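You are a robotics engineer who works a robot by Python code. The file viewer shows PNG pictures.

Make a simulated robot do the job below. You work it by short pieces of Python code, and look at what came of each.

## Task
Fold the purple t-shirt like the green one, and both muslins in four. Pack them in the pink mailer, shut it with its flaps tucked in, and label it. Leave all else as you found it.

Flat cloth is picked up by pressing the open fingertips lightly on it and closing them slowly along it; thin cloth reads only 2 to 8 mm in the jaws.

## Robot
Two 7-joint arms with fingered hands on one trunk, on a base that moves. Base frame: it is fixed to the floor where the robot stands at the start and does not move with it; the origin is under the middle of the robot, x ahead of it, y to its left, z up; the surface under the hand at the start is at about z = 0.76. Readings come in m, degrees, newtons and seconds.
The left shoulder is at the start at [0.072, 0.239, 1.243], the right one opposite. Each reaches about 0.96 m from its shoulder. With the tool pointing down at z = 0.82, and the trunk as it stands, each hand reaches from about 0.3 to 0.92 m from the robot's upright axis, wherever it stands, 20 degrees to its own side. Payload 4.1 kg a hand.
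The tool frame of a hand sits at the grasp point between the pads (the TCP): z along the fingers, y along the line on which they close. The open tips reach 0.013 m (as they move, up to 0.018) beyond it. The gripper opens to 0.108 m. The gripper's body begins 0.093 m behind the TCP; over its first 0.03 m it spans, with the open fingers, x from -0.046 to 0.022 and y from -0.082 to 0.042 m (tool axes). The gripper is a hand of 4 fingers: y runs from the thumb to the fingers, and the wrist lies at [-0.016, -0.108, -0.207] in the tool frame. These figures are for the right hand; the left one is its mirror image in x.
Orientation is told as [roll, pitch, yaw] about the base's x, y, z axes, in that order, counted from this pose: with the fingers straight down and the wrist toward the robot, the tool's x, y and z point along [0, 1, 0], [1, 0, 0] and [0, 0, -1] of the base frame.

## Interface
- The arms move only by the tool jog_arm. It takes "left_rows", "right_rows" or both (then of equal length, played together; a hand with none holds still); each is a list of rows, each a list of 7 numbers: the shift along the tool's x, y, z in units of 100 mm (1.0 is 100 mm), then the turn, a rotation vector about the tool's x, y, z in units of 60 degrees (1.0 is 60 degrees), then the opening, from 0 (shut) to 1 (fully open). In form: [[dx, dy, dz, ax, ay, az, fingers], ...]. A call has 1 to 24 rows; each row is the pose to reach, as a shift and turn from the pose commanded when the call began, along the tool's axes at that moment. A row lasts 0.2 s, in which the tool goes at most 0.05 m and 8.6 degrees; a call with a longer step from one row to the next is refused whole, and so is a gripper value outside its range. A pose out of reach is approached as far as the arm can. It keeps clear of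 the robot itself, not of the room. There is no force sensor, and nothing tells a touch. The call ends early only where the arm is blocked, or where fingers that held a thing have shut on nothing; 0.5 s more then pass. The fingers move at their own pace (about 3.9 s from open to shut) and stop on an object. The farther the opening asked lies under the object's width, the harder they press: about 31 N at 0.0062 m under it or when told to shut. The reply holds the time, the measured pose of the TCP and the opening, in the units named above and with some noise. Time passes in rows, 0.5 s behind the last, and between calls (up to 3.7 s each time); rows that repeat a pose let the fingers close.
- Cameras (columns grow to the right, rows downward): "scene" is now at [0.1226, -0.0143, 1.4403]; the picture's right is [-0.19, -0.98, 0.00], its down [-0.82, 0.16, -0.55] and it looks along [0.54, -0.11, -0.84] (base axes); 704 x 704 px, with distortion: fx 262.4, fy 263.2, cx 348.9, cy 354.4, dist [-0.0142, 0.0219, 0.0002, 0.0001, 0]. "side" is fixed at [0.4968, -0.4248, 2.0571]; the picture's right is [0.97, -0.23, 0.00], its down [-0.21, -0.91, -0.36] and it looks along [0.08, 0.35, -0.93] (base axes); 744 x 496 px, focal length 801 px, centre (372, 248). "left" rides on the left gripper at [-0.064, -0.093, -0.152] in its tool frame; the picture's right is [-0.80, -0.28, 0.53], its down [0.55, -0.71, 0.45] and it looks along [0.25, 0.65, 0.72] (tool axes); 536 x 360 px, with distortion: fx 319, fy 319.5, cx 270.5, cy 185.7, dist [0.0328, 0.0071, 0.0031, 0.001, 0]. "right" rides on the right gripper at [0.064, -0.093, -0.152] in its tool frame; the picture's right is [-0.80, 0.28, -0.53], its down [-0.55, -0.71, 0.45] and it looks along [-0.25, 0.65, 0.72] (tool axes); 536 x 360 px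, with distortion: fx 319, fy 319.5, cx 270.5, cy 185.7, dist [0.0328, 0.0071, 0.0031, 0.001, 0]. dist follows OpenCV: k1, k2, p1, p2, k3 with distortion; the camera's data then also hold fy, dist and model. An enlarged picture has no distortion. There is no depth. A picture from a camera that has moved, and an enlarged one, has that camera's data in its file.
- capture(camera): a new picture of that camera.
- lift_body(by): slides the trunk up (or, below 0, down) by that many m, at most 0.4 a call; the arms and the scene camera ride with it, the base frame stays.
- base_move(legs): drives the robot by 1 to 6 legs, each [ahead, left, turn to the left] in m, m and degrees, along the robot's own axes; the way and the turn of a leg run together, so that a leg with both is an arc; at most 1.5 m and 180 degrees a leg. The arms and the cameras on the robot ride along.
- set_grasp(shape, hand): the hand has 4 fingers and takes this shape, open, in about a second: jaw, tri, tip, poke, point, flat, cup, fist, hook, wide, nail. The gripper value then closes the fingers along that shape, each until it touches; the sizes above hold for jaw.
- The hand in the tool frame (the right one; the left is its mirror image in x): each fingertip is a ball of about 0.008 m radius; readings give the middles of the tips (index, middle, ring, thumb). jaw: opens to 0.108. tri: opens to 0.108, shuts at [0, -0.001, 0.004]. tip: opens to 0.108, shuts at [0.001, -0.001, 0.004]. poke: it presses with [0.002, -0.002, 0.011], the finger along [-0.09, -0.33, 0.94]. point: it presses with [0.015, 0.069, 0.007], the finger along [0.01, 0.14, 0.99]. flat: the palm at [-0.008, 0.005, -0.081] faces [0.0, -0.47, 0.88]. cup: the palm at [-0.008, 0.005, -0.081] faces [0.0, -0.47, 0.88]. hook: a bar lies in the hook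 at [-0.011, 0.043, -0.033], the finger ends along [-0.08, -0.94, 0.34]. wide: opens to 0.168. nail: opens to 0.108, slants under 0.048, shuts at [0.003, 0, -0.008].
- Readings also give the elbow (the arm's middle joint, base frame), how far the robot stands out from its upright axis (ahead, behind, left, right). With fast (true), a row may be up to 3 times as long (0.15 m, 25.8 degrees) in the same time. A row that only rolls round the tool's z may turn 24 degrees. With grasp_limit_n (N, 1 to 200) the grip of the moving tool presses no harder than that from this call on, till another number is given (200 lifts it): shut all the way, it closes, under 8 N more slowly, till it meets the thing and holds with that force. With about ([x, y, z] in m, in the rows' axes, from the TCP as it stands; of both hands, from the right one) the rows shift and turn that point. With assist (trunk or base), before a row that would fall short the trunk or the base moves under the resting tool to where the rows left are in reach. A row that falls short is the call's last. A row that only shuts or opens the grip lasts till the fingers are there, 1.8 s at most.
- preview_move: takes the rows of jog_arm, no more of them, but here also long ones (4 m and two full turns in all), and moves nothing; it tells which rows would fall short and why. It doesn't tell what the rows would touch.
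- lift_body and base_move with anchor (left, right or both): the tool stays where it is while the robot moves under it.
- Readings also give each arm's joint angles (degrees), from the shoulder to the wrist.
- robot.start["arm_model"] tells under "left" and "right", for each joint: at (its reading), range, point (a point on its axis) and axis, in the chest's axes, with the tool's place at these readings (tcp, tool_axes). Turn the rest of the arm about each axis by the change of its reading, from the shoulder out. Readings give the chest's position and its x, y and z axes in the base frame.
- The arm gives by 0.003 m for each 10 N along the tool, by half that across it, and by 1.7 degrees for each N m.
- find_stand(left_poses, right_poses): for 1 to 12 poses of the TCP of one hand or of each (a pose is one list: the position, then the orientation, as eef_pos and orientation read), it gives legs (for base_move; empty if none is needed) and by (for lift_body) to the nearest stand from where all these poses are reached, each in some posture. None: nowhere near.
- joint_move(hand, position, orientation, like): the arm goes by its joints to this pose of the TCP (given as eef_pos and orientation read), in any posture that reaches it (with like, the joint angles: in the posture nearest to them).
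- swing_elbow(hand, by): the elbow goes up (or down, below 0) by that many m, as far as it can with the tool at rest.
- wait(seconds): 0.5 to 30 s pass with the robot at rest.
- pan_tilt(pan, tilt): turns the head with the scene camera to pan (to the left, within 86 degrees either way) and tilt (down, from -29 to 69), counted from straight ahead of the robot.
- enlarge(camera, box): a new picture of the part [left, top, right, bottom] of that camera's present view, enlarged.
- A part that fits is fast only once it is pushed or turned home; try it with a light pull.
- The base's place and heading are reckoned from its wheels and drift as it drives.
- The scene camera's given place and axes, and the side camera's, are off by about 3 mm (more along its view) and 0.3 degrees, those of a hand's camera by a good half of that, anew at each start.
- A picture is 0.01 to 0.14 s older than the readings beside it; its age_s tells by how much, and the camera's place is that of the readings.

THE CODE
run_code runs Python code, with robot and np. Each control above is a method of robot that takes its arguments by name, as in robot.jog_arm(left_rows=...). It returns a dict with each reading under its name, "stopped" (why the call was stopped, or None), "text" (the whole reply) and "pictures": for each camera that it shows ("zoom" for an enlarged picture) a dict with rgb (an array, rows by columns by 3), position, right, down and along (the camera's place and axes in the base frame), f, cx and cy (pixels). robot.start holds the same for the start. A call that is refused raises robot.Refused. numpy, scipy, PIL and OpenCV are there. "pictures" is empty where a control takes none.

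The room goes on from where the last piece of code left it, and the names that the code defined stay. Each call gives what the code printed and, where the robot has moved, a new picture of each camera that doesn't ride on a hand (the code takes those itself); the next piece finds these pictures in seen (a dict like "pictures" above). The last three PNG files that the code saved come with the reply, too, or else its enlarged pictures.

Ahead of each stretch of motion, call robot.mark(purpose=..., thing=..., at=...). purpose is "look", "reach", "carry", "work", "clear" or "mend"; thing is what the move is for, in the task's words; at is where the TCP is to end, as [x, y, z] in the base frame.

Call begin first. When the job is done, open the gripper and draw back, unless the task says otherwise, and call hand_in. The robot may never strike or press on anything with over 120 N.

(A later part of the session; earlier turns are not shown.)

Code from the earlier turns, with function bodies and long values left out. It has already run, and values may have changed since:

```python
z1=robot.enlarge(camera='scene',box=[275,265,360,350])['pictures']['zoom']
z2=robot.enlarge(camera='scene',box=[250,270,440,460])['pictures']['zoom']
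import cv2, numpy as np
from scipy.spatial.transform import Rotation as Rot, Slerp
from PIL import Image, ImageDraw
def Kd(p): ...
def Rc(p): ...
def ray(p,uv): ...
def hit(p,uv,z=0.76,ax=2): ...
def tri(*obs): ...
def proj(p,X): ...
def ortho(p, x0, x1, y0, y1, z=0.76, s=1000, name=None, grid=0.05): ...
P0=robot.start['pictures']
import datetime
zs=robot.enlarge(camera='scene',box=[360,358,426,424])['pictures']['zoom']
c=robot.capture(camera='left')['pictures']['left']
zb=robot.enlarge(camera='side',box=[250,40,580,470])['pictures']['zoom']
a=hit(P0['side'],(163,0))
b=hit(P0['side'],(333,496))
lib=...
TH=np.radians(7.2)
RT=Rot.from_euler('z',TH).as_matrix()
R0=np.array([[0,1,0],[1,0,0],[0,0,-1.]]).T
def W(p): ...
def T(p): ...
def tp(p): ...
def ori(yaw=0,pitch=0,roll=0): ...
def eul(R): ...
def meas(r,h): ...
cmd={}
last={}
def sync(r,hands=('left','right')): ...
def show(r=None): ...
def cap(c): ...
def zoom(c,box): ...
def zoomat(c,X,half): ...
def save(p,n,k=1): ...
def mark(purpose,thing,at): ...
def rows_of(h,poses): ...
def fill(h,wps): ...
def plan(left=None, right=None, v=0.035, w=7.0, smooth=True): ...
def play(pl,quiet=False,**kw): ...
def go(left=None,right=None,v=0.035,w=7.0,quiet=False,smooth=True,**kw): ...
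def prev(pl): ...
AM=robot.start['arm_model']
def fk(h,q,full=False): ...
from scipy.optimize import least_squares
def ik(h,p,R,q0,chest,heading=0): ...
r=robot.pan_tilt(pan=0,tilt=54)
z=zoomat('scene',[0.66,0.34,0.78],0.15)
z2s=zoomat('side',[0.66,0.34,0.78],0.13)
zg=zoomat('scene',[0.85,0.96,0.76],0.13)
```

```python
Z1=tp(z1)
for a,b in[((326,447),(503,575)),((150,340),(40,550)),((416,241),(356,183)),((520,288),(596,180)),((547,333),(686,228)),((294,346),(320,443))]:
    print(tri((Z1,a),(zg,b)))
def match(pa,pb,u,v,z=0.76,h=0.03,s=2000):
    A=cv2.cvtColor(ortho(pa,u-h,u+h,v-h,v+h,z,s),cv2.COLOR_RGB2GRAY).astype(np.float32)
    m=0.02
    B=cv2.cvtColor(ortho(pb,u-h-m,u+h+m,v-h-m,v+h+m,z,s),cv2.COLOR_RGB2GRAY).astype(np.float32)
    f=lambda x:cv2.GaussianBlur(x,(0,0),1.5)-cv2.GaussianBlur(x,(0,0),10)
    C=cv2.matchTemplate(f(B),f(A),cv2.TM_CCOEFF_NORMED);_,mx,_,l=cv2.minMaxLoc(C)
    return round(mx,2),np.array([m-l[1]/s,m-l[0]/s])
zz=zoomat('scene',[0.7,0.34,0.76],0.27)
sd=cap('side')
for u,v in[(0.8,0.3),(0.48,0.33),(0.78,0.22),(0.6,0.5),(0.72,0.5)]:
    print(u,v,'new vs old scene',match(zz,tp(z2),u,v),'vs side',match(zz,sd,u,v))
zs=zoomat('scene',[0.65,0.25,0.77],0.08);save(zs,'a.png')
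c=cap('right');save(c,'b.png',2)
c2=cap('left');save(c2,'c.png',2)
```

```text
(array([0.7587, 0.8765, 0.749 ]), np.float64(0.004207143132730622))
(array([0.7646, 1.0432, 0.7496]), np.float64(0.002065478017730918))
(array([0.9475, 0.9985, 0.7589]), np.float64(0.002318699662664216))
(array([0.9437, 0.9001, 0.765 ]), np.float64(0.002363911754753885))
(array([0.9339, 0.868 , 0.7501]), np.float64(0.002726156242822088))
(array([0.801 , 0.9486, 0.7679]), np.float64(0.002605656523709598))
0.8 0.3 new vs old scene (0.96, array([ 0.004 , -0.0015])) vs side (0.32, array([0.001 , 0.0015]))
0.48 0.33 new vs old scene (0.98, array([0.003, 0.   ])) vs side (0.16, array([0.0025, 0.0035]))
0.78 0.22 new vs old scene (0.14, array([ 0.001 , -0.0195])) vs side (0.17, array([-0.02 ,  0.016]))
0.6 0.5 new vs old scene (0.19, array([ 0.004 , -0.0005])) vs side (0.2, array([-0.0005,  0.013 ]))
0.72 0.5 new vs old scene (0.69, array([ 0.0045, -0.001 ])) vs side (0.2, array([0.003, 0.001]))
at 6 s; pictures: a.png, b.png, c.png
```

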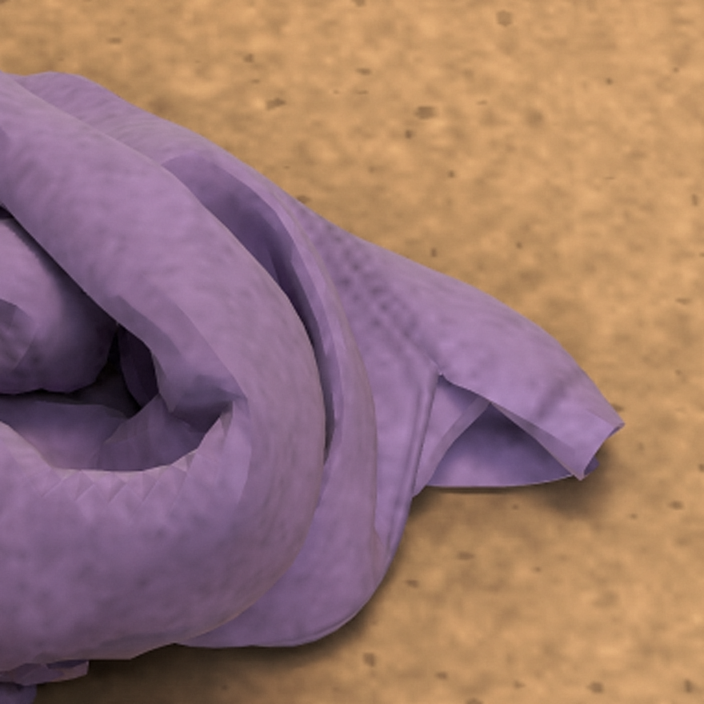

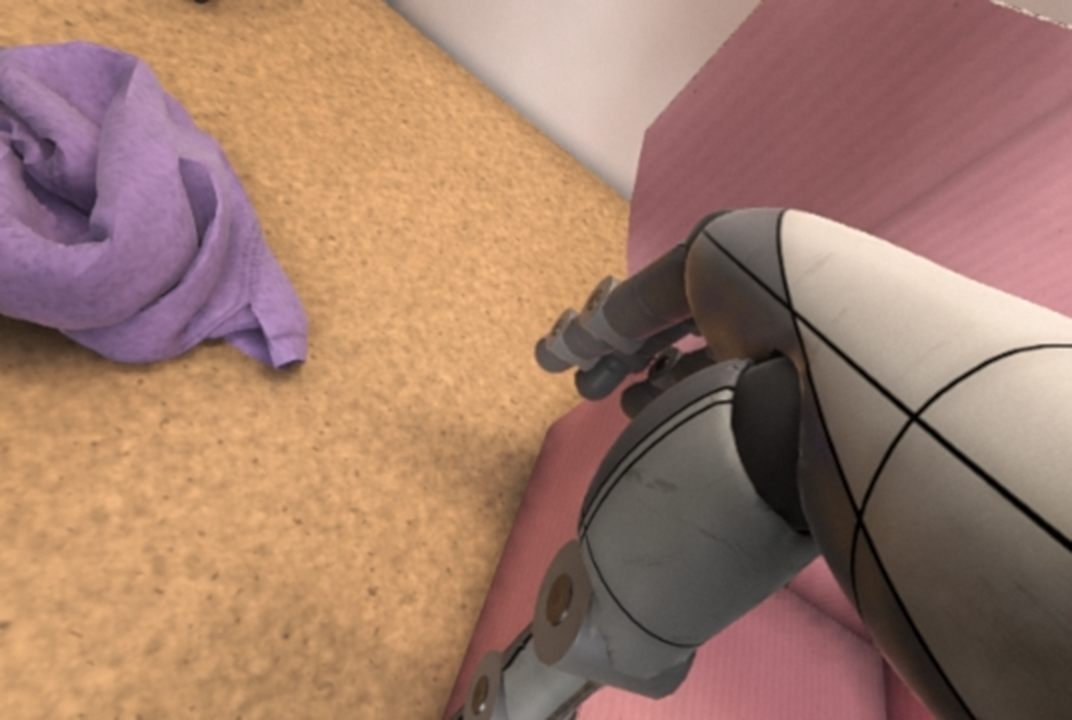

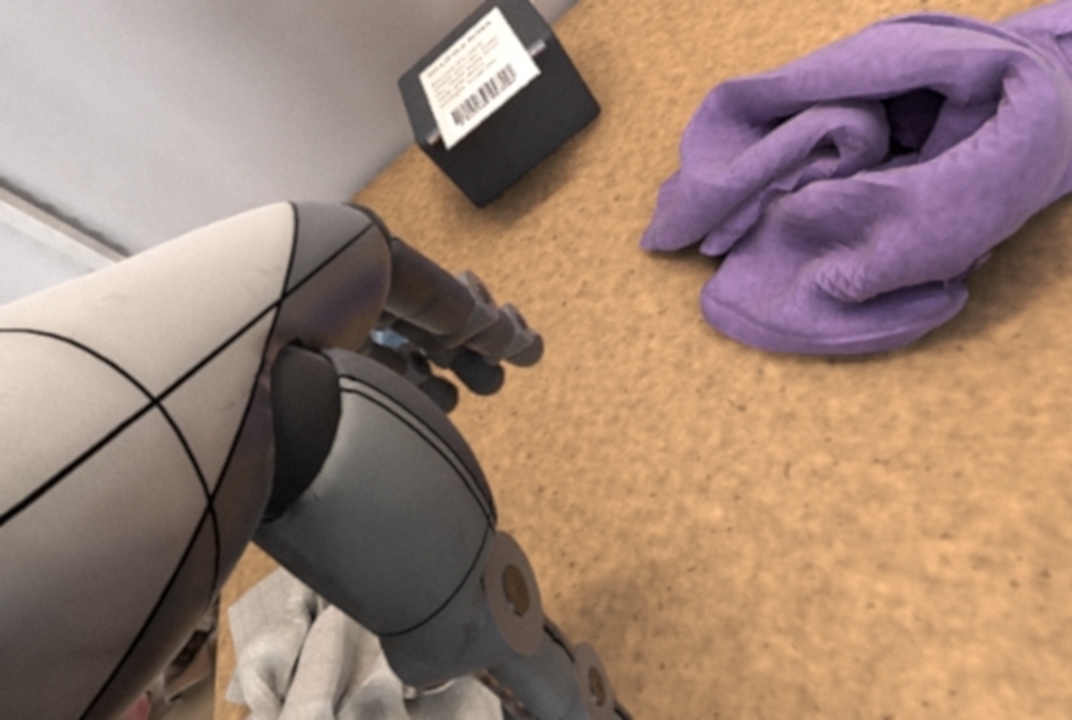

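```python
print(tri((zs,(622,425)),(c,(305/2,361/2))), tri((zs,(583,477)),(c,(275/2,368/2))), tri((zs,(439,375)),(c,(248/2,305/2))))
TIPS={}
def rec(r,h): TIPS[(r[h+'_shape'],round(r[h+'_width'],4))]=np.array(r[h+'_fingertips']);print(r[h+'_width'],r[h+'_fingertips'])
mark('reach','purple t-shirt',[0.638,0.228,0.775])
r=go(right=[([0.60,0.21,0.90],ori(-12),0.8),([0.638,0.228,0.80],ori(-20),0.62)]);rec(r,'right')
c=cap('right');save(c,'b.png',2)
zs=zoomat('scene',[0.65,0.25,0.77],0.12);save(zs,'a.png')
```

```text
(array([0.6234, 0.1938, 0.7808]), np.float64(0.0004762409825933173)) (array([0.6092, 0.2037, 0.7813]), np.float64(0.00034721921095588244)) (array([0.6298, 0.2346, 0.7887]), np.float64(0.0012268233217973539))
left p [0.5004 0.4852 0.8888] rpy [0.  0.2 0.8] err_mm [-0.   0.5 -0.1] w 0.1077 q [4.7, 5.9, -30.2, 135.5, -12.2, -104.4, 26.9]
right p [0.6375 0.2279 0.8011] rpy [ -0.1  -0.1 -20. ] err_mm [-0.5 -0.1  1.1] w 0.0666 q [21.6, 11.9, -40.7, 101.5, -11.1, -93.9, 65.2]
0.0666 [[0.0085, 0.0418, 0.0045], [-0.0105, 0.042, 0.0042], [-0.0273, 0.0414, -0.001], [-0.0047, -0.0411, 0.0032]]
at 9 s; pictures: scene, side, b.png, a.png
```

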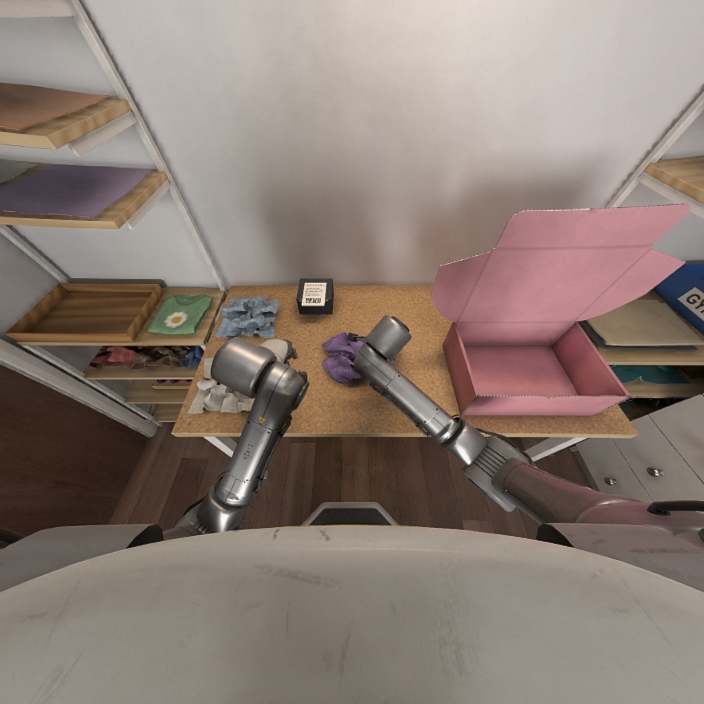

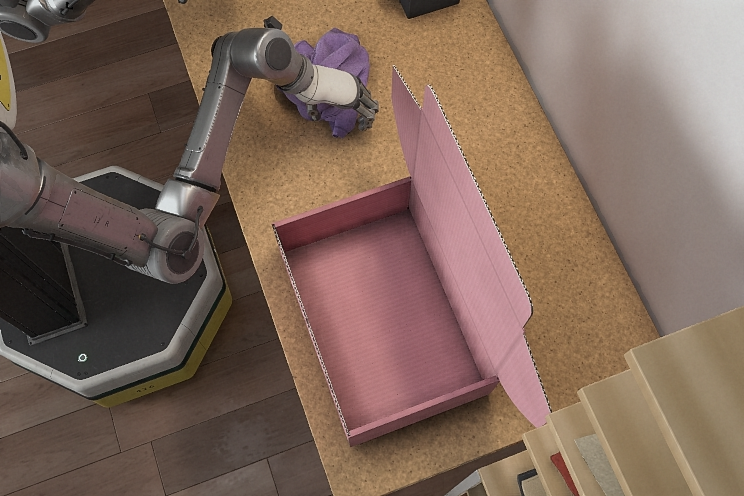

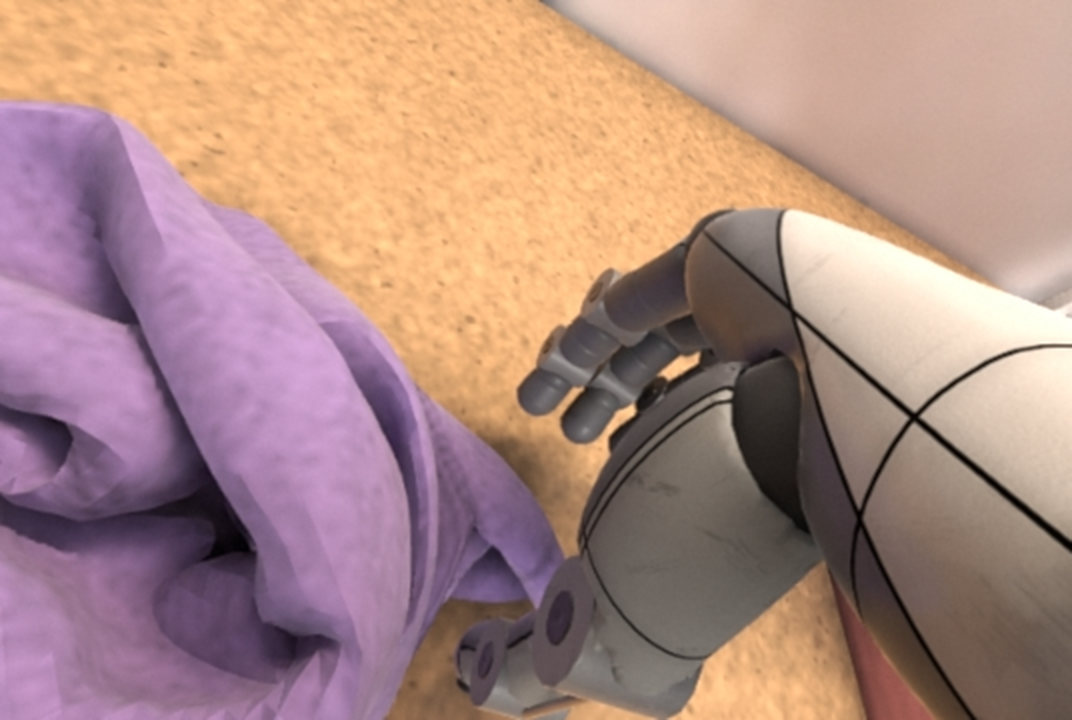

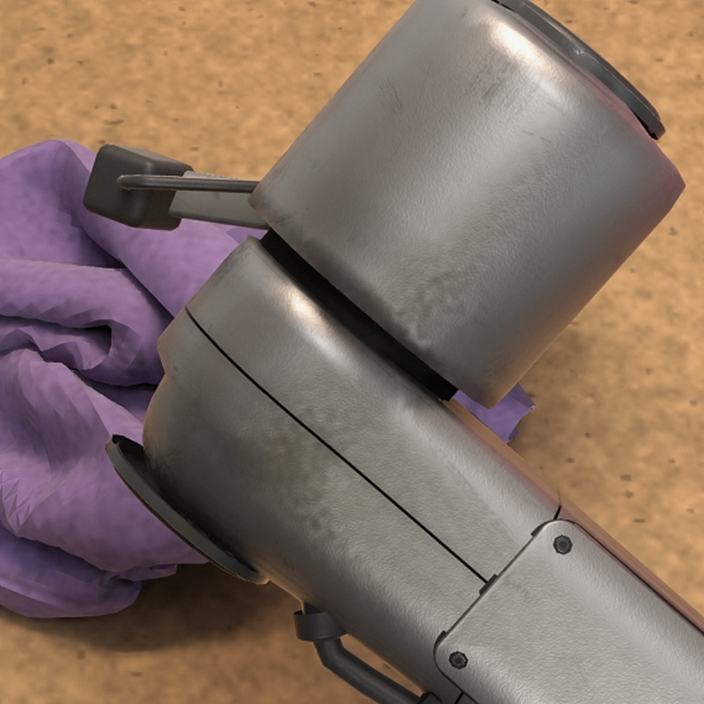

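```python
mark('reach','purple t-shirt',[0.628,0.217,0.773])
r=go(right=[([0.628,0.217,0.773],None,0.55)],v=0.015);rec(r,'right')
def grip(l=None,r=None,n=None,quiet=False,**kw):
    pl={};N=1
    for h,g in(('left',l),('right',r)):
        if g is not None: N=max(N,int(np.ceil(abs(g-cmd[h][2])/0.05)))
    N=n or N
    for h,g in(('left',l),('right',r)):
        if g is not None: pl[h]=[(cmd[h][0],cmd[h][1],cmd[h][2]+(g-cmd[h][2])*(i+1)/N) for i in range(N)]
    return play(pl,quiet,**kw)
r=grip(r=0);rec(r,'right')
c=cap('right');save(c,'b.png',2)
```

```text
left p [0.5003 0.485  0.8889] rpy [0.  0.2 0.8] err_mm [-0.1  0.3  0. ] w 0.1077 q [4.7, 5.9, -30.2, 135.5, -12.2, -104.4, 26.9]
right p [0.6271 0.2169 0.7743] rpy [ -0.1  -0.1 -20. ] err_mm [-0.9 -0.1  1.3] w 0.0588 q [18.6, 13.0, -41.3, 100.7, -12.3, -90.2, 66.0]
0.0588 [[0.0097, 0.0375, 0.0038], [-0.0103, 0.0368, 0.0043], [-0.0271, 0.0383, 0.0004], [-0.004, -0.0375, 0.0037]]
left p [0.5003 0.4851 0.8888] rpy [0.  0.2 0.8] err_mm [-0.   0.4 -0.1] w 0.1077 q [4.7, 5.9, -30.2, 135.5, -12.2, -104.4, 26.9]
right p [0.6271 0.217  0.7743] rpy [ -0.1  -0.1 -20. ] err_mm [-0.9  0.   1.3] w 0.0063 q [18.6, 13.0, -41.3, 100.7, -12.2, -90.2, 66.0]
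0.0063 [[0.0129, 0.0105, 0.0045], [-0.0106, 0.0109, 0.003], [-0.0277, 0.0082, 0.0003], [0.0029, 0.0029, -0.0021]]
at 13 s; pictures: scene, side, b.png
```

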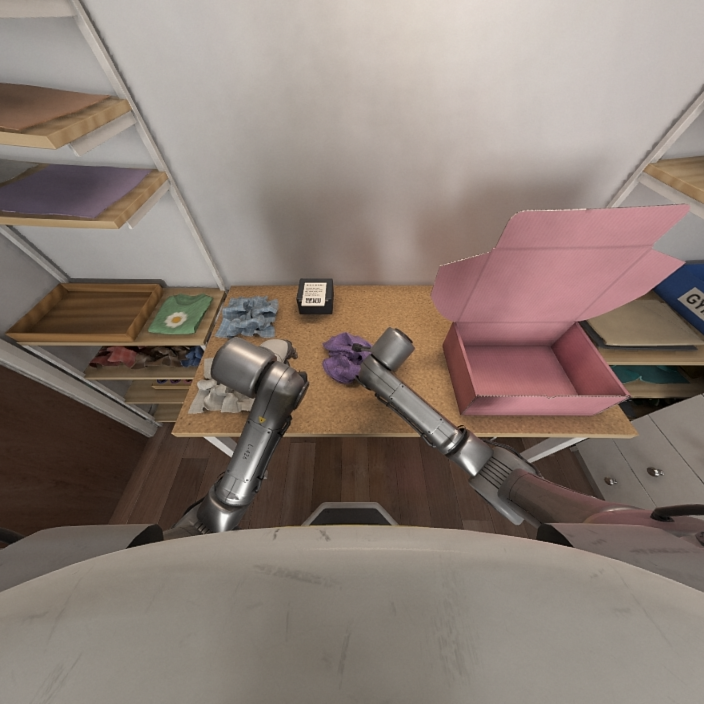

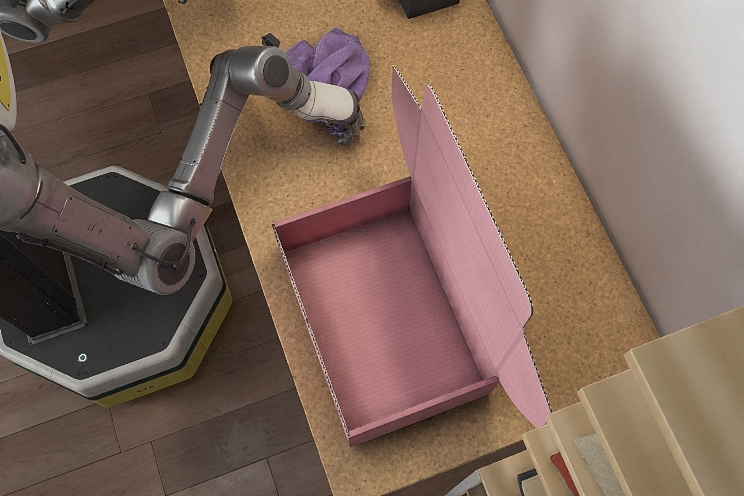

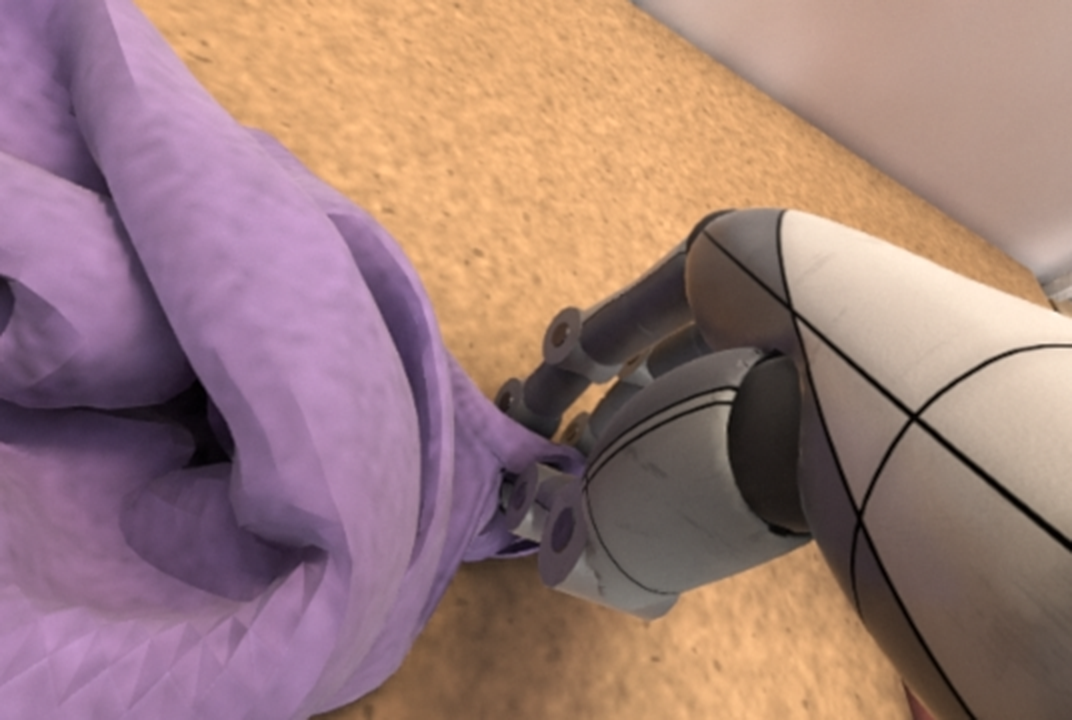

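```python
mark('work','purple t-shirt',[0.66,0.27,1.30])
pl=plan(right=[([0.635,0.25,0.90],ori(-10,-5)),([0.66,0.27,1.30],ori(15,-45))],v=0.035)
prev(pl)
r=play(pl);rec(r,'right')
zs=zoomat('scene',[0.66,0.27,1.05],0.33);save(zs,'a.png')
c=cap('left');save(c,'b.png',2)
```

```text
every row is in reach
right fingertips at the last pose, as now bent (base frame): [[0.624, 0.367, 1.306], [0.633, 0.345, 1.307], [0.635, 0.329, 1.307], [0.619, 0.354, 1.304]]
left p [0.5003 0.4851 0.8889] rpy [0.  0.2 0.8] err_mm [-0.   0.4  0. ] w 0.1077 q [4.7, 5.9, -30.2, 135.6, -12.2, -104.5, 26.8]
right p [0.6593 0.2708 1.3012] rpy [ -0.2 -44.8  15.1] err_mm [-0.7  0.8  1.2] w 0.0033 q [56.8, 20.1, -25.6, 134.0, 4.5, -99.5, 39.8]
0.0033 [[0.0103, 0.0131, 0.0048], [-0.0103, 0.0106, 0.0035], [-0.028, 0.0057, 0.0001], [0.0021, 0.0032, -0.0011]]
at 18 s; pictures: scene, side, a.png, b.png
```

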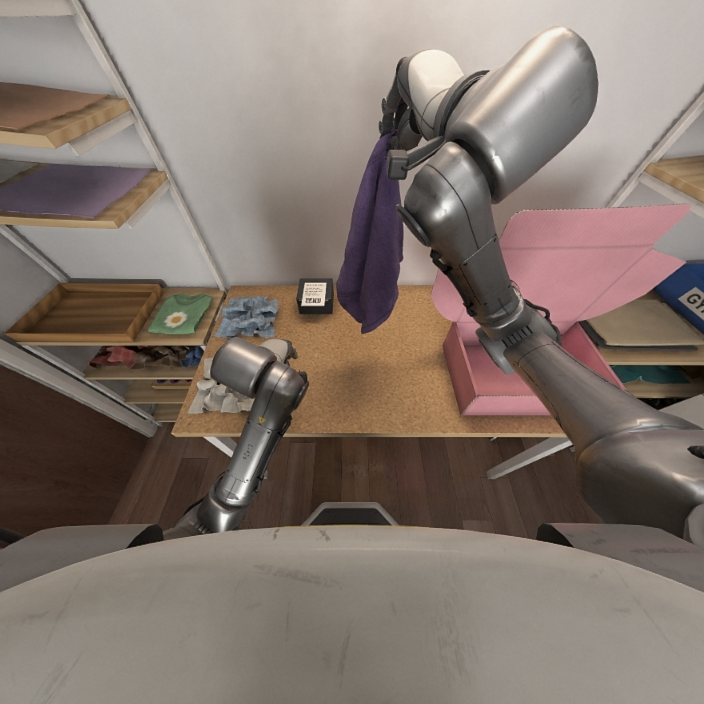

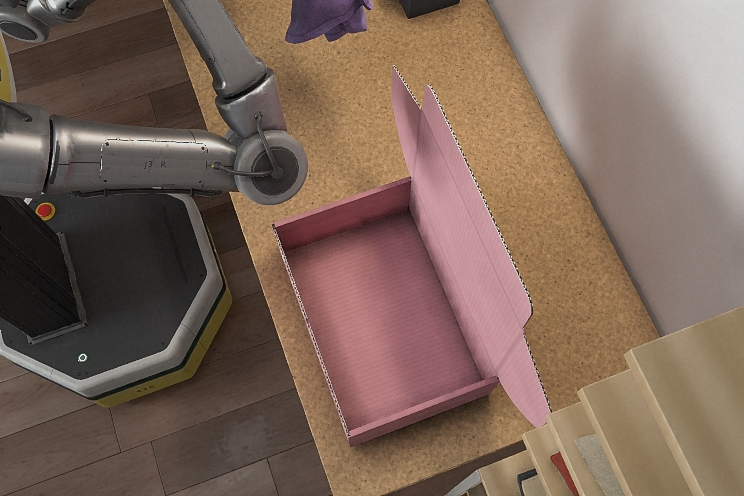

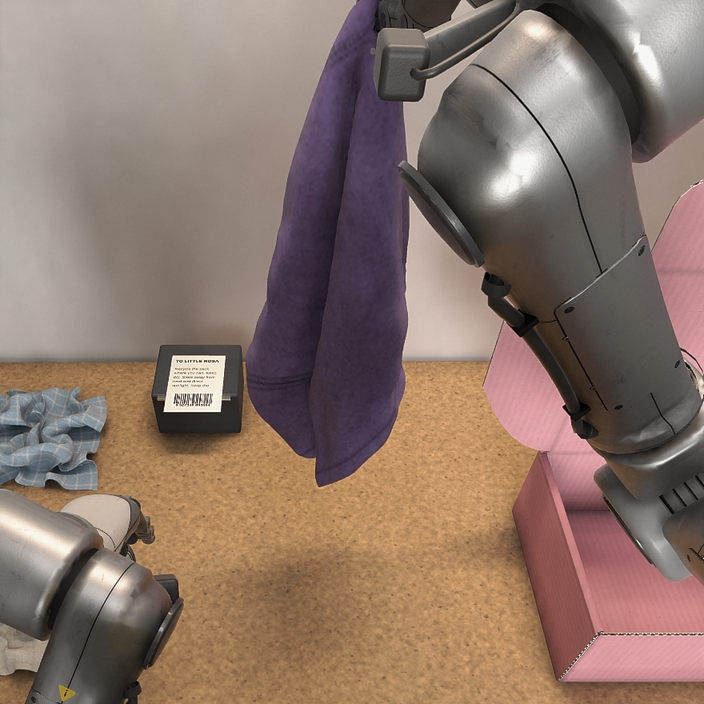

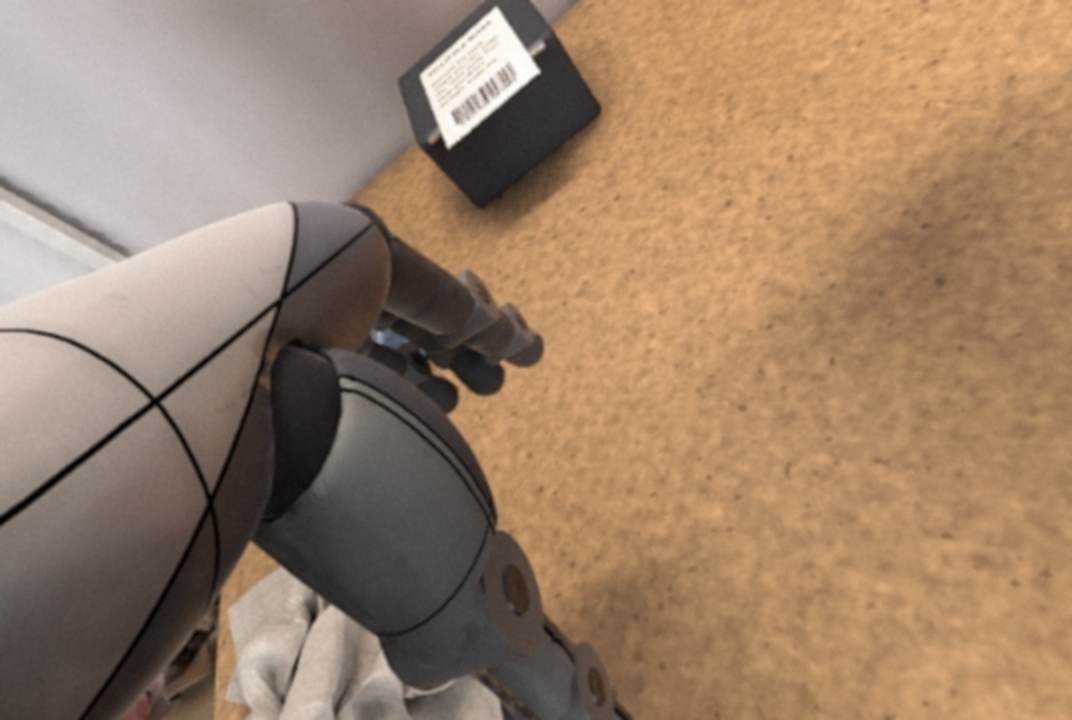

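```python
def bright(p,n,g=0.6,k=1):
    a=(255*(p['rgb']/255.)**g).astype(np.uint8);I=Image.fromarray(a)
    if k!=1:I=I.resize((int(I.width*k),int(I.height*k)),Image.LANCZOS)
    I.save(n)
za=zoom('scene',[320,240,420,340]);bright(za,'a.png')
zb=zoom('side',[270,0,390,80]);bright(zb,'b.png')
c=cap('right');bright(c,'c.png',k=2)
```

```text
at 18 s; pictures: a.png, b.png, c.png
```

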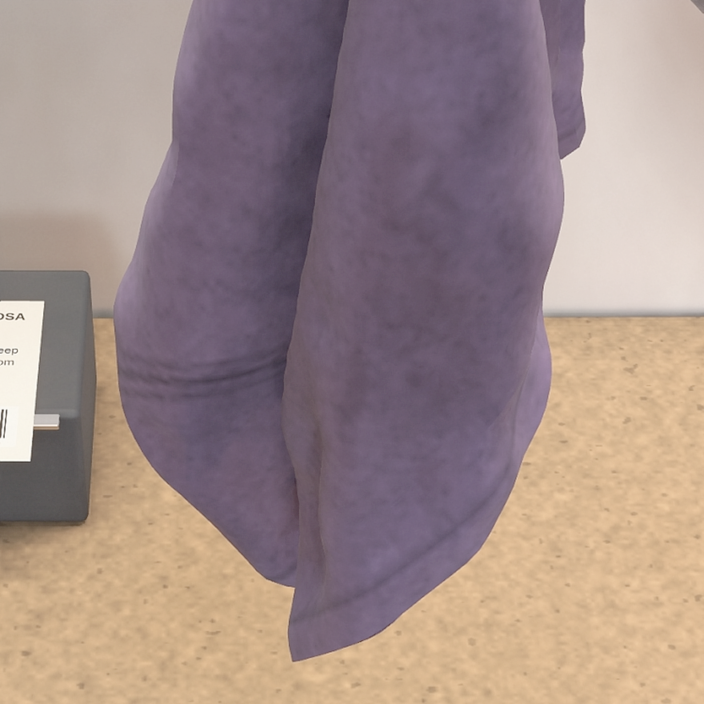

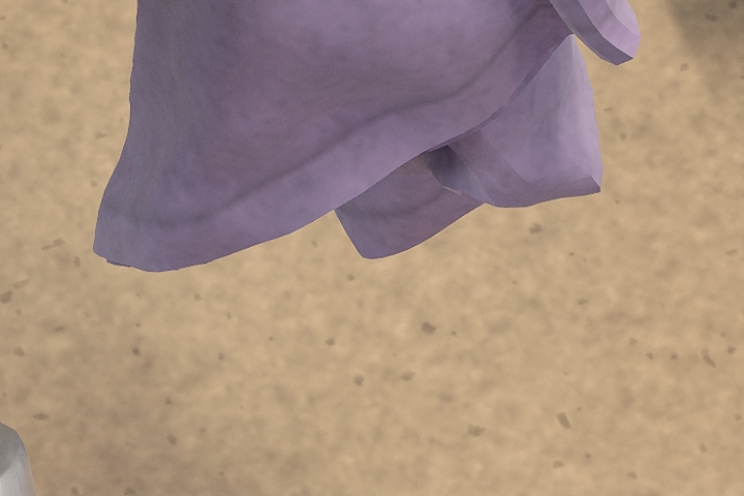

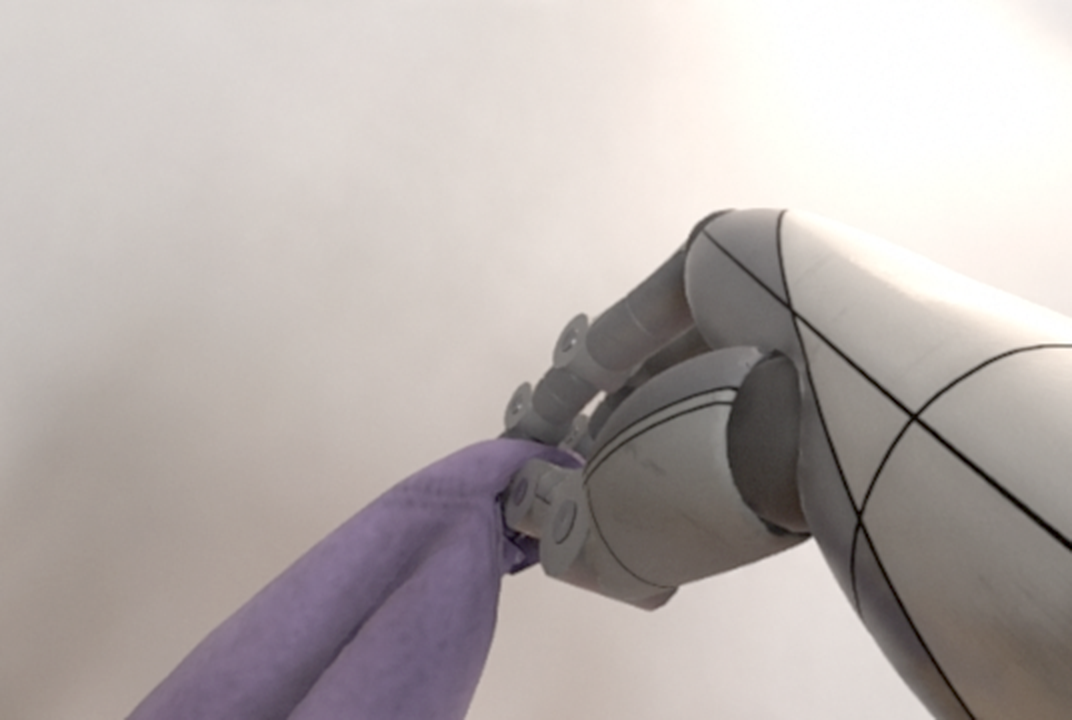

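```python
zc=zoom('scene',[320,115,450,245]);bright(zc,'a.png')
```

```text
at 18 s; pictures: a.png
```

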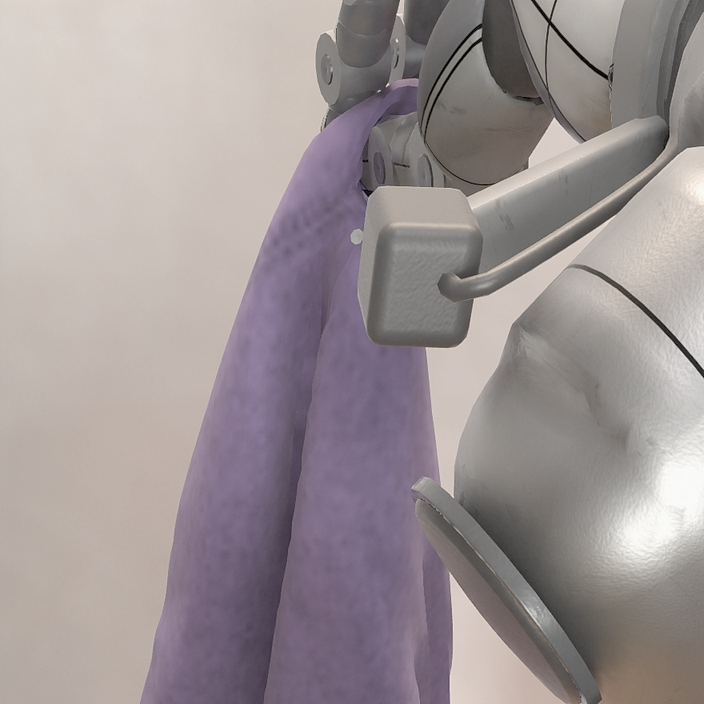

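```python
for a in[(295,660),(295,586),(267,578),(550,380),(580,147),(563,158)]:
  for b in[(95,250),(370,258),(600,190),(620,63),(575,35),(640,45)]:
    X,e=tri((za,a),(zb,b))
    if e<0.008: print(a,b,X,round(e,4),'dist',np.linalg.norm(X-cmd['right'][0]).round(3))
print(hit(za,(200,385),0.68,0),hit(za,(200,385),0.72,0))
```

```text
(295, 660) (95, 250) [0.5799 0.3029 0.9539] 0.0032 dist 0.357
(295, 586) (370, 258) [0.6534 0.3013 0.9137] 0.0014 dist 0.388
(267, 578) (370, 258) [0.6574 0.3092 0.9085] 0.0059 dist 0.393
(550, 380) (370, 258) [0.6327 0.2215 1.0336] 0.0038 dist 0.272
(580, 147) (620, 63) [0.6945 0.2155 1.0822] 0.0002 dist 0.227
(580, 147) (575, 35) [0.684  0.2189 1.0908] 0.0017 dist 0.217
(580, 147) (640, 45) [0.699  0.2164 1.0816] 0.0028 dist 0.228
(563, 158) (620, 63) [0.6961 0.2198 1.0766] 0.0001 dist 0.232
(563, 158) (575, 35) [0.6856 0.2231 1.0854] 0.0014 dist 0.221
(563, 158) (640, 45) [0.7007 0.2208 1.0759] 0.0026 dist 0.233
[0.68   0.3392 0.9924] [0.72   0.3398 0.9572]
at 18 s; pictures: none, as the robot has not moved
```

```python
mark('reach','purple t-shirt',[0.665,0.325,0.94])
pl=plan(left=[([0.58,0.47,0.95],ori(0,0,-35),0.8),([0.66,0.42,0.965],ori(0,0,-65),0.62)])
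r=play(pl);rec(r,'left')
c=cap('left');bright(c,'c.png',k=2)
za=zoom('scene',[300,240,420,360]);bright(za,'a.png')
zb=zoom('side',[270,0,390,80]);bright(zb,'b.png')
```

```text
left p [0.6589 0.4202 0.9654] rpy [-64.9   0.1  -0.1] err_mm [-1.1  0.2  0.4] w 0.0663 q [15.3, 12.2, -5.5, 115.8, 52.0, -65.8, 45.9]
right p [0.6592 0.271  1.3012] rpy [ -0.3 -44.9  15.1] err_mm [-0.8  1.   1.2] w 0.0033 q [56.7, 20.1, -25.6, 134.2, 4.4, -99.6, 39.8]
0.0663 [[-0.0091, 0.0409, 0.0038], [0.01, 0.0403, 0.0041], [0.0266, 0.0429, 0.0003], [0.0041, -0.0404, 0.0031]]
at 22 s; pictures: scene, side, c.png, a.png, b.png
```

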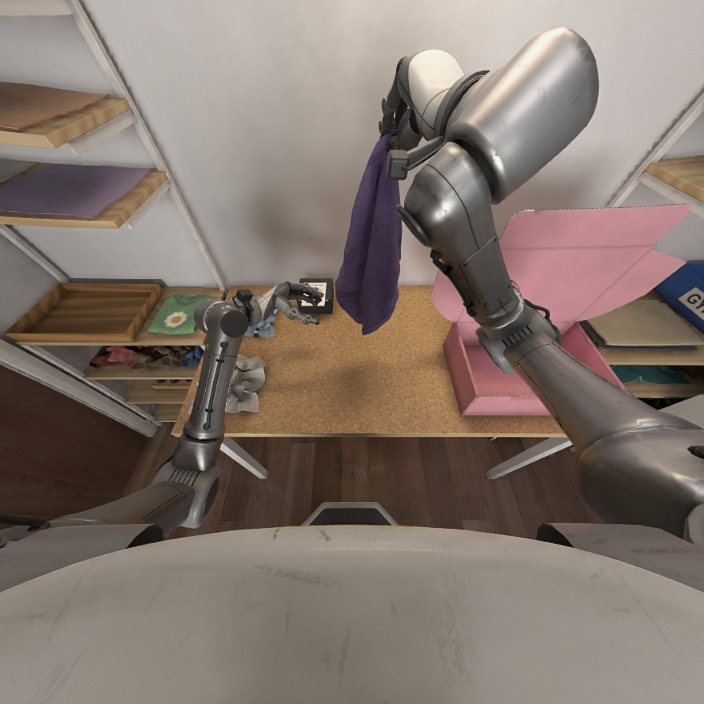

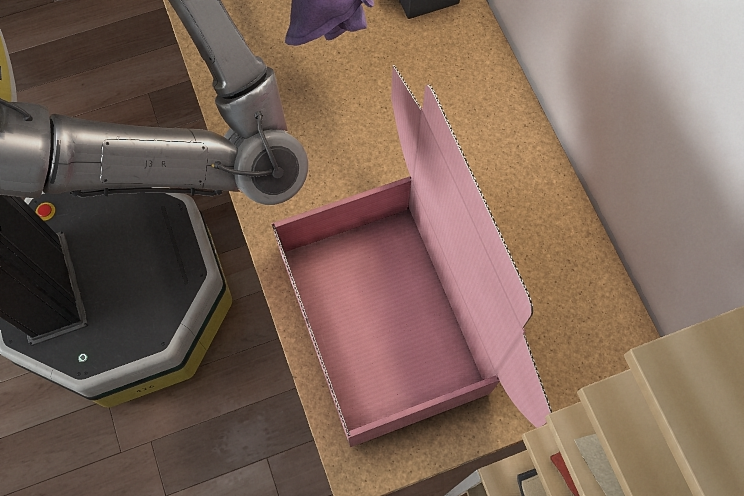

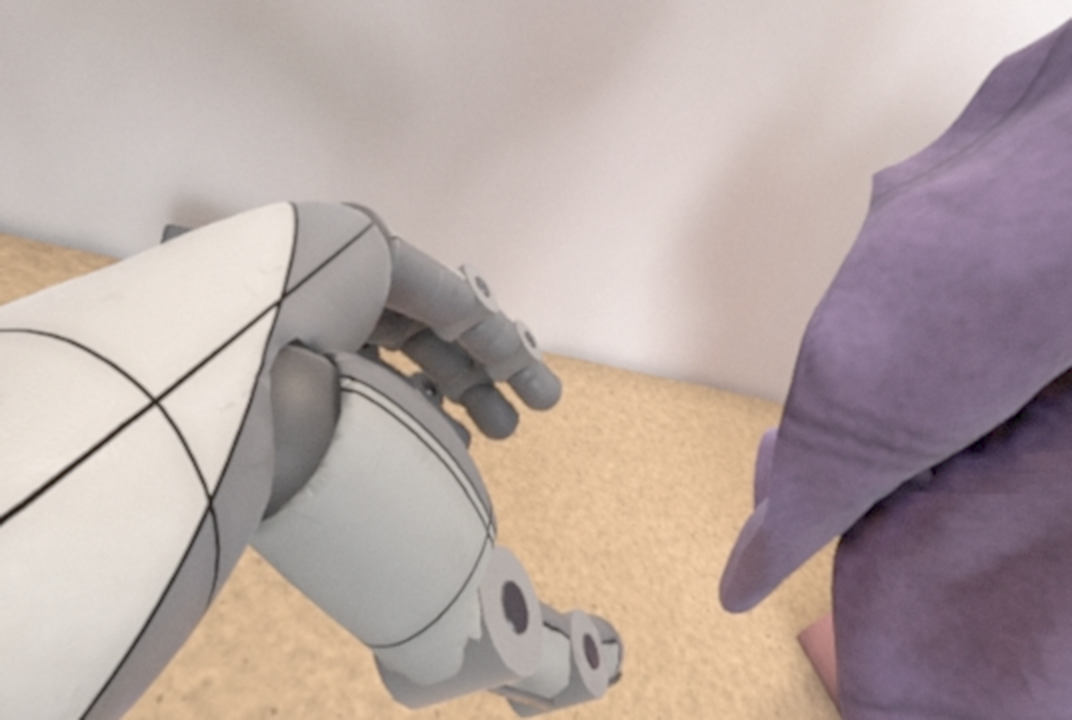

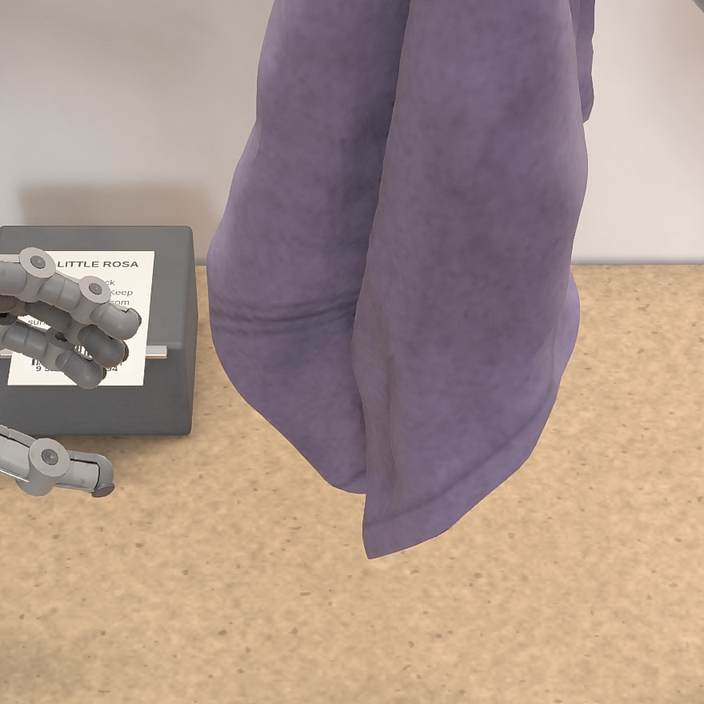

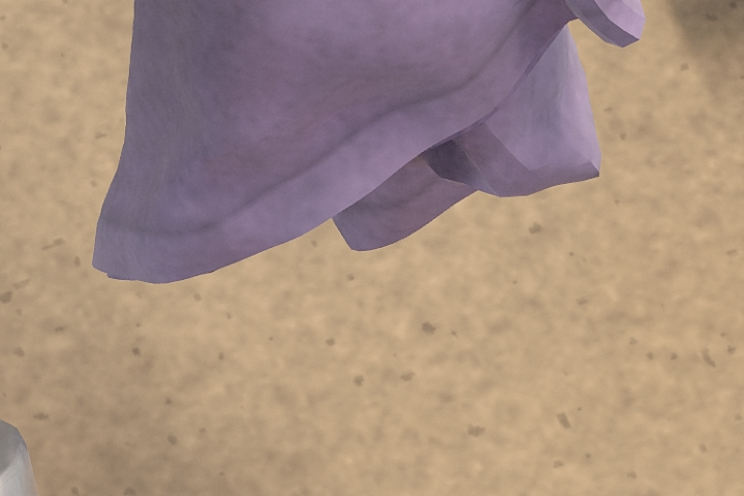

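```python
print(tri((c,(735/2,610/2)),(za,(345,490)),(zb,(355,250))))
print(tri((c,(790/2,410/2)),(za,(210,312))))
print(tri((c,(765/2,500/2)),(za,(250,408))))
print(tri((c,(875/2,175/2)),(za,(257,120))))
print(tri((c,(765/2,435/2)),(zb,(600,175))))
print(tri((c,(910/2,465/2)),(za,(345,305))))
```

```text
(array([0.6487, 0.3058, 0.9181]), np.float64(0.005221955167940803))
(array([0.6584, 0.3696, 1.0174]), np.float64(0.0010379029493698436))
(array([0.6472, 0.3529, 0.9816]), np.float64(0.006468352864831395))
(array([0.7073, 0.3509, 1.0746]), np.float64(0.0011894910184481252))
(array([0.7112, 0.2736, 0.9587]), np.float64(0.0016557653675116463))
(array([0.6513, 0.3142, 1.0198]), np.float64(0.005140638655143553))
at 22 s; pictures: none, as the robot has not moved
```

```python
mark('reach','purple t-shirt',[0.656,0.322,0.958])
r=go(left=[([0.657,0.36,0.96],None,0.55),([0.656,0.322,0.958],None,0.48)],v=0.025)
c=cap('left');bright(c,'b.png',k=1.5)
r=grip(l=0);rec(r,'left')
c=cap('left');bright(c,'c.png',k=1.5)
za=zoom('scene',[300,240,420,360]);bright(za,'a.png')
```

```text
left p [0.6548 0.3221 0.9588] rpy [-64.8   0.1  -0.1] err_mm [-1.2  0.1  0.8] w 0.0522 q [17.7, 12.7, -22.9, 114.2, 38.6, -54.6, 59.8]
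right p [0.6593 0.2708 1.3011] rpy [ -0.3 -44.9  15.1] err_mm [-0.7  0.8  1.1] w 0.0033 q [56.7, 20.2, -25.7, 134.2, 4.4, -99.6, 39.8]
left p [0.6548 0.3223 0.959 ] rpy [-64.9   0.1  -0.1] err_mm [-1.2  0.3  1. ] w 0.0057 q [17.7, 12.6, -22.8, 114.2, 38.6, -54.6, 59.7]
right p [0.6592 0.2708 1.3012] rpy [ -0.3 -44.9  15.1] err_mm [-0.8  0.8  1.2] w 0.0033 q [56.7, 20.2, -25.7, 134.2, 4.4, -99.6, 39.8]
0.0057 [[-0.0164, 0.0077, 0.0024], [0.0102, 0.0091, 0.0031], [0.0264, 0.0075, 0.0], [-0.0031, 0.0011, -0.0018]]
at 28 s; pictures: scene, side, b.png, c.png, a.png
```

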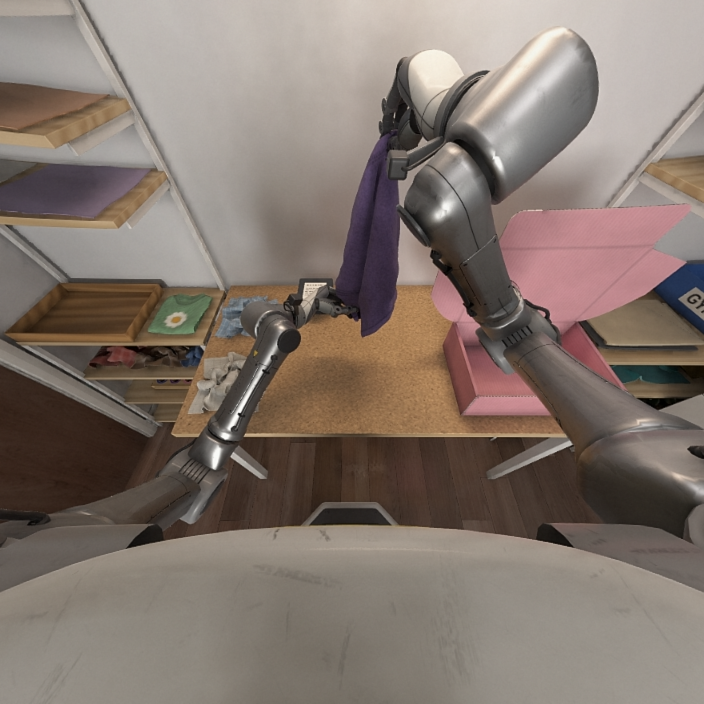

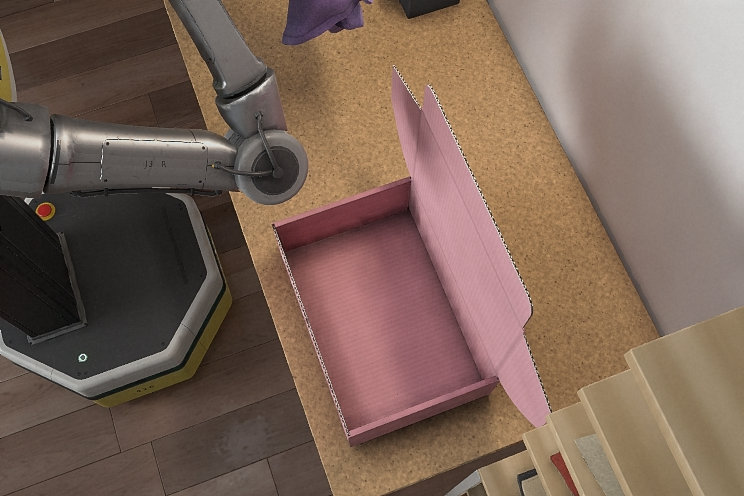

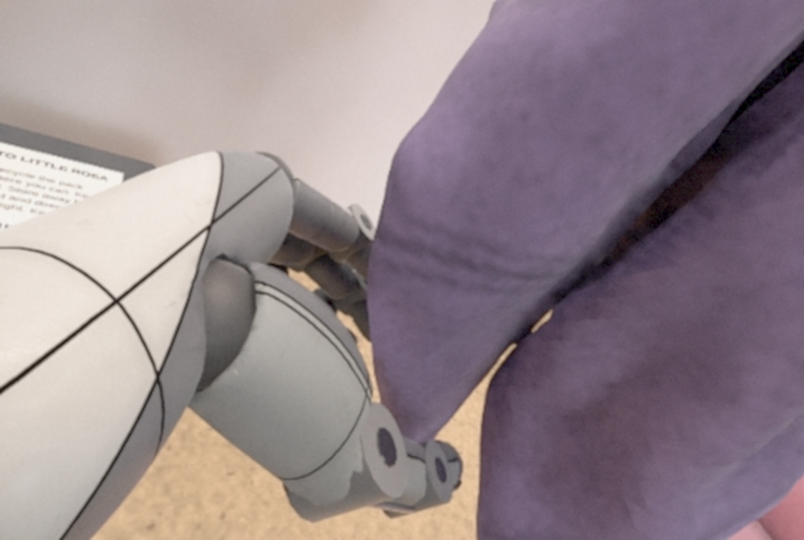

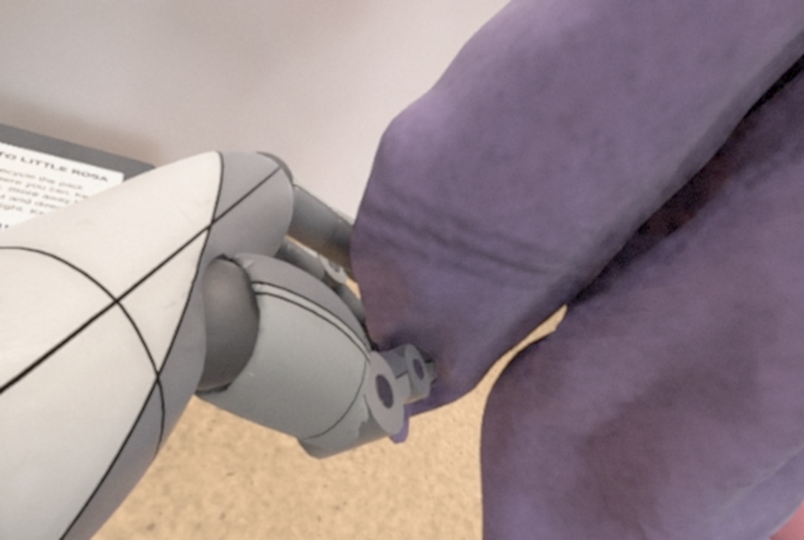

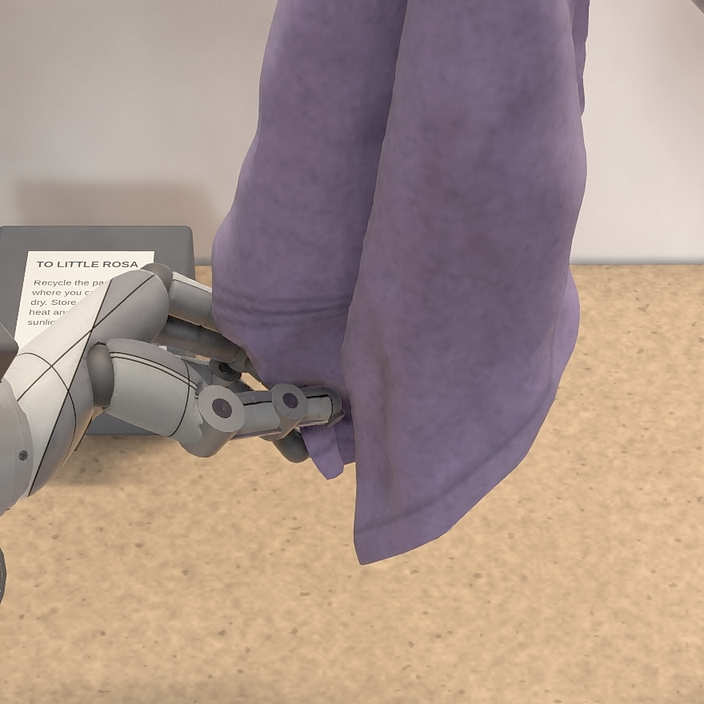

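```python
mark('work','purple t-shirt',[0.62,0.178,1.13])
pl=plan(left=[([0.64,0.45,1.03],ori(-10,-15,-40)),([0.62,0.513,1.13],ori(-15,-30,-15))],right=[([0.64,0.22,1.24],ori(15,-38,5)),([0.62,0.178,1.13],ori(15,-30,15))],v=0.03)
prev(pl)
r=play(pl)
za=zoomat('scene',[0.62,0.345,1.0],0.27);bright(za,'a.png')
bright(cap('left'),'b.png',k=1.5);bright(cap('right'),'c.png',k=1.5)
```

```text
every row is in reach
left fingertips at the last pose, as now bent (base frame): [[0.56, 0.575, 1.136], [0.56, 0.596, 1.129], [0.561, 0.612, 1.127], [0.55, 0.585, 1.135]]
right fingertips at the last pose, as now bent (base frame): [[0.599, 0.27, 1.135], [0.606, 0.25, 1.131], [0.61, 0.233, 1.128], [0.593, 0.258, 1.134]]
left p [0.6186 0.5135 1.131 ] rpy [-14.8 -29.9 -15. ] err_mm [-1.4  0.5  1. ] w 0.0012 q [26.2, 44.9, -15.7, 141.8, 34.0, -72.1, 46.7]
right p [0.6191 0.1787 1.1313] rpy [ 14.9 -30.   14.8] err_mm [-0.9  0.7  1.3] w 0.0036 q [27.1, 23.9, -8.6, 143.0, 28.0, -88.9, 33.3]
at 33 s; pictures: scene, side, a.png, b.png, c.png
```

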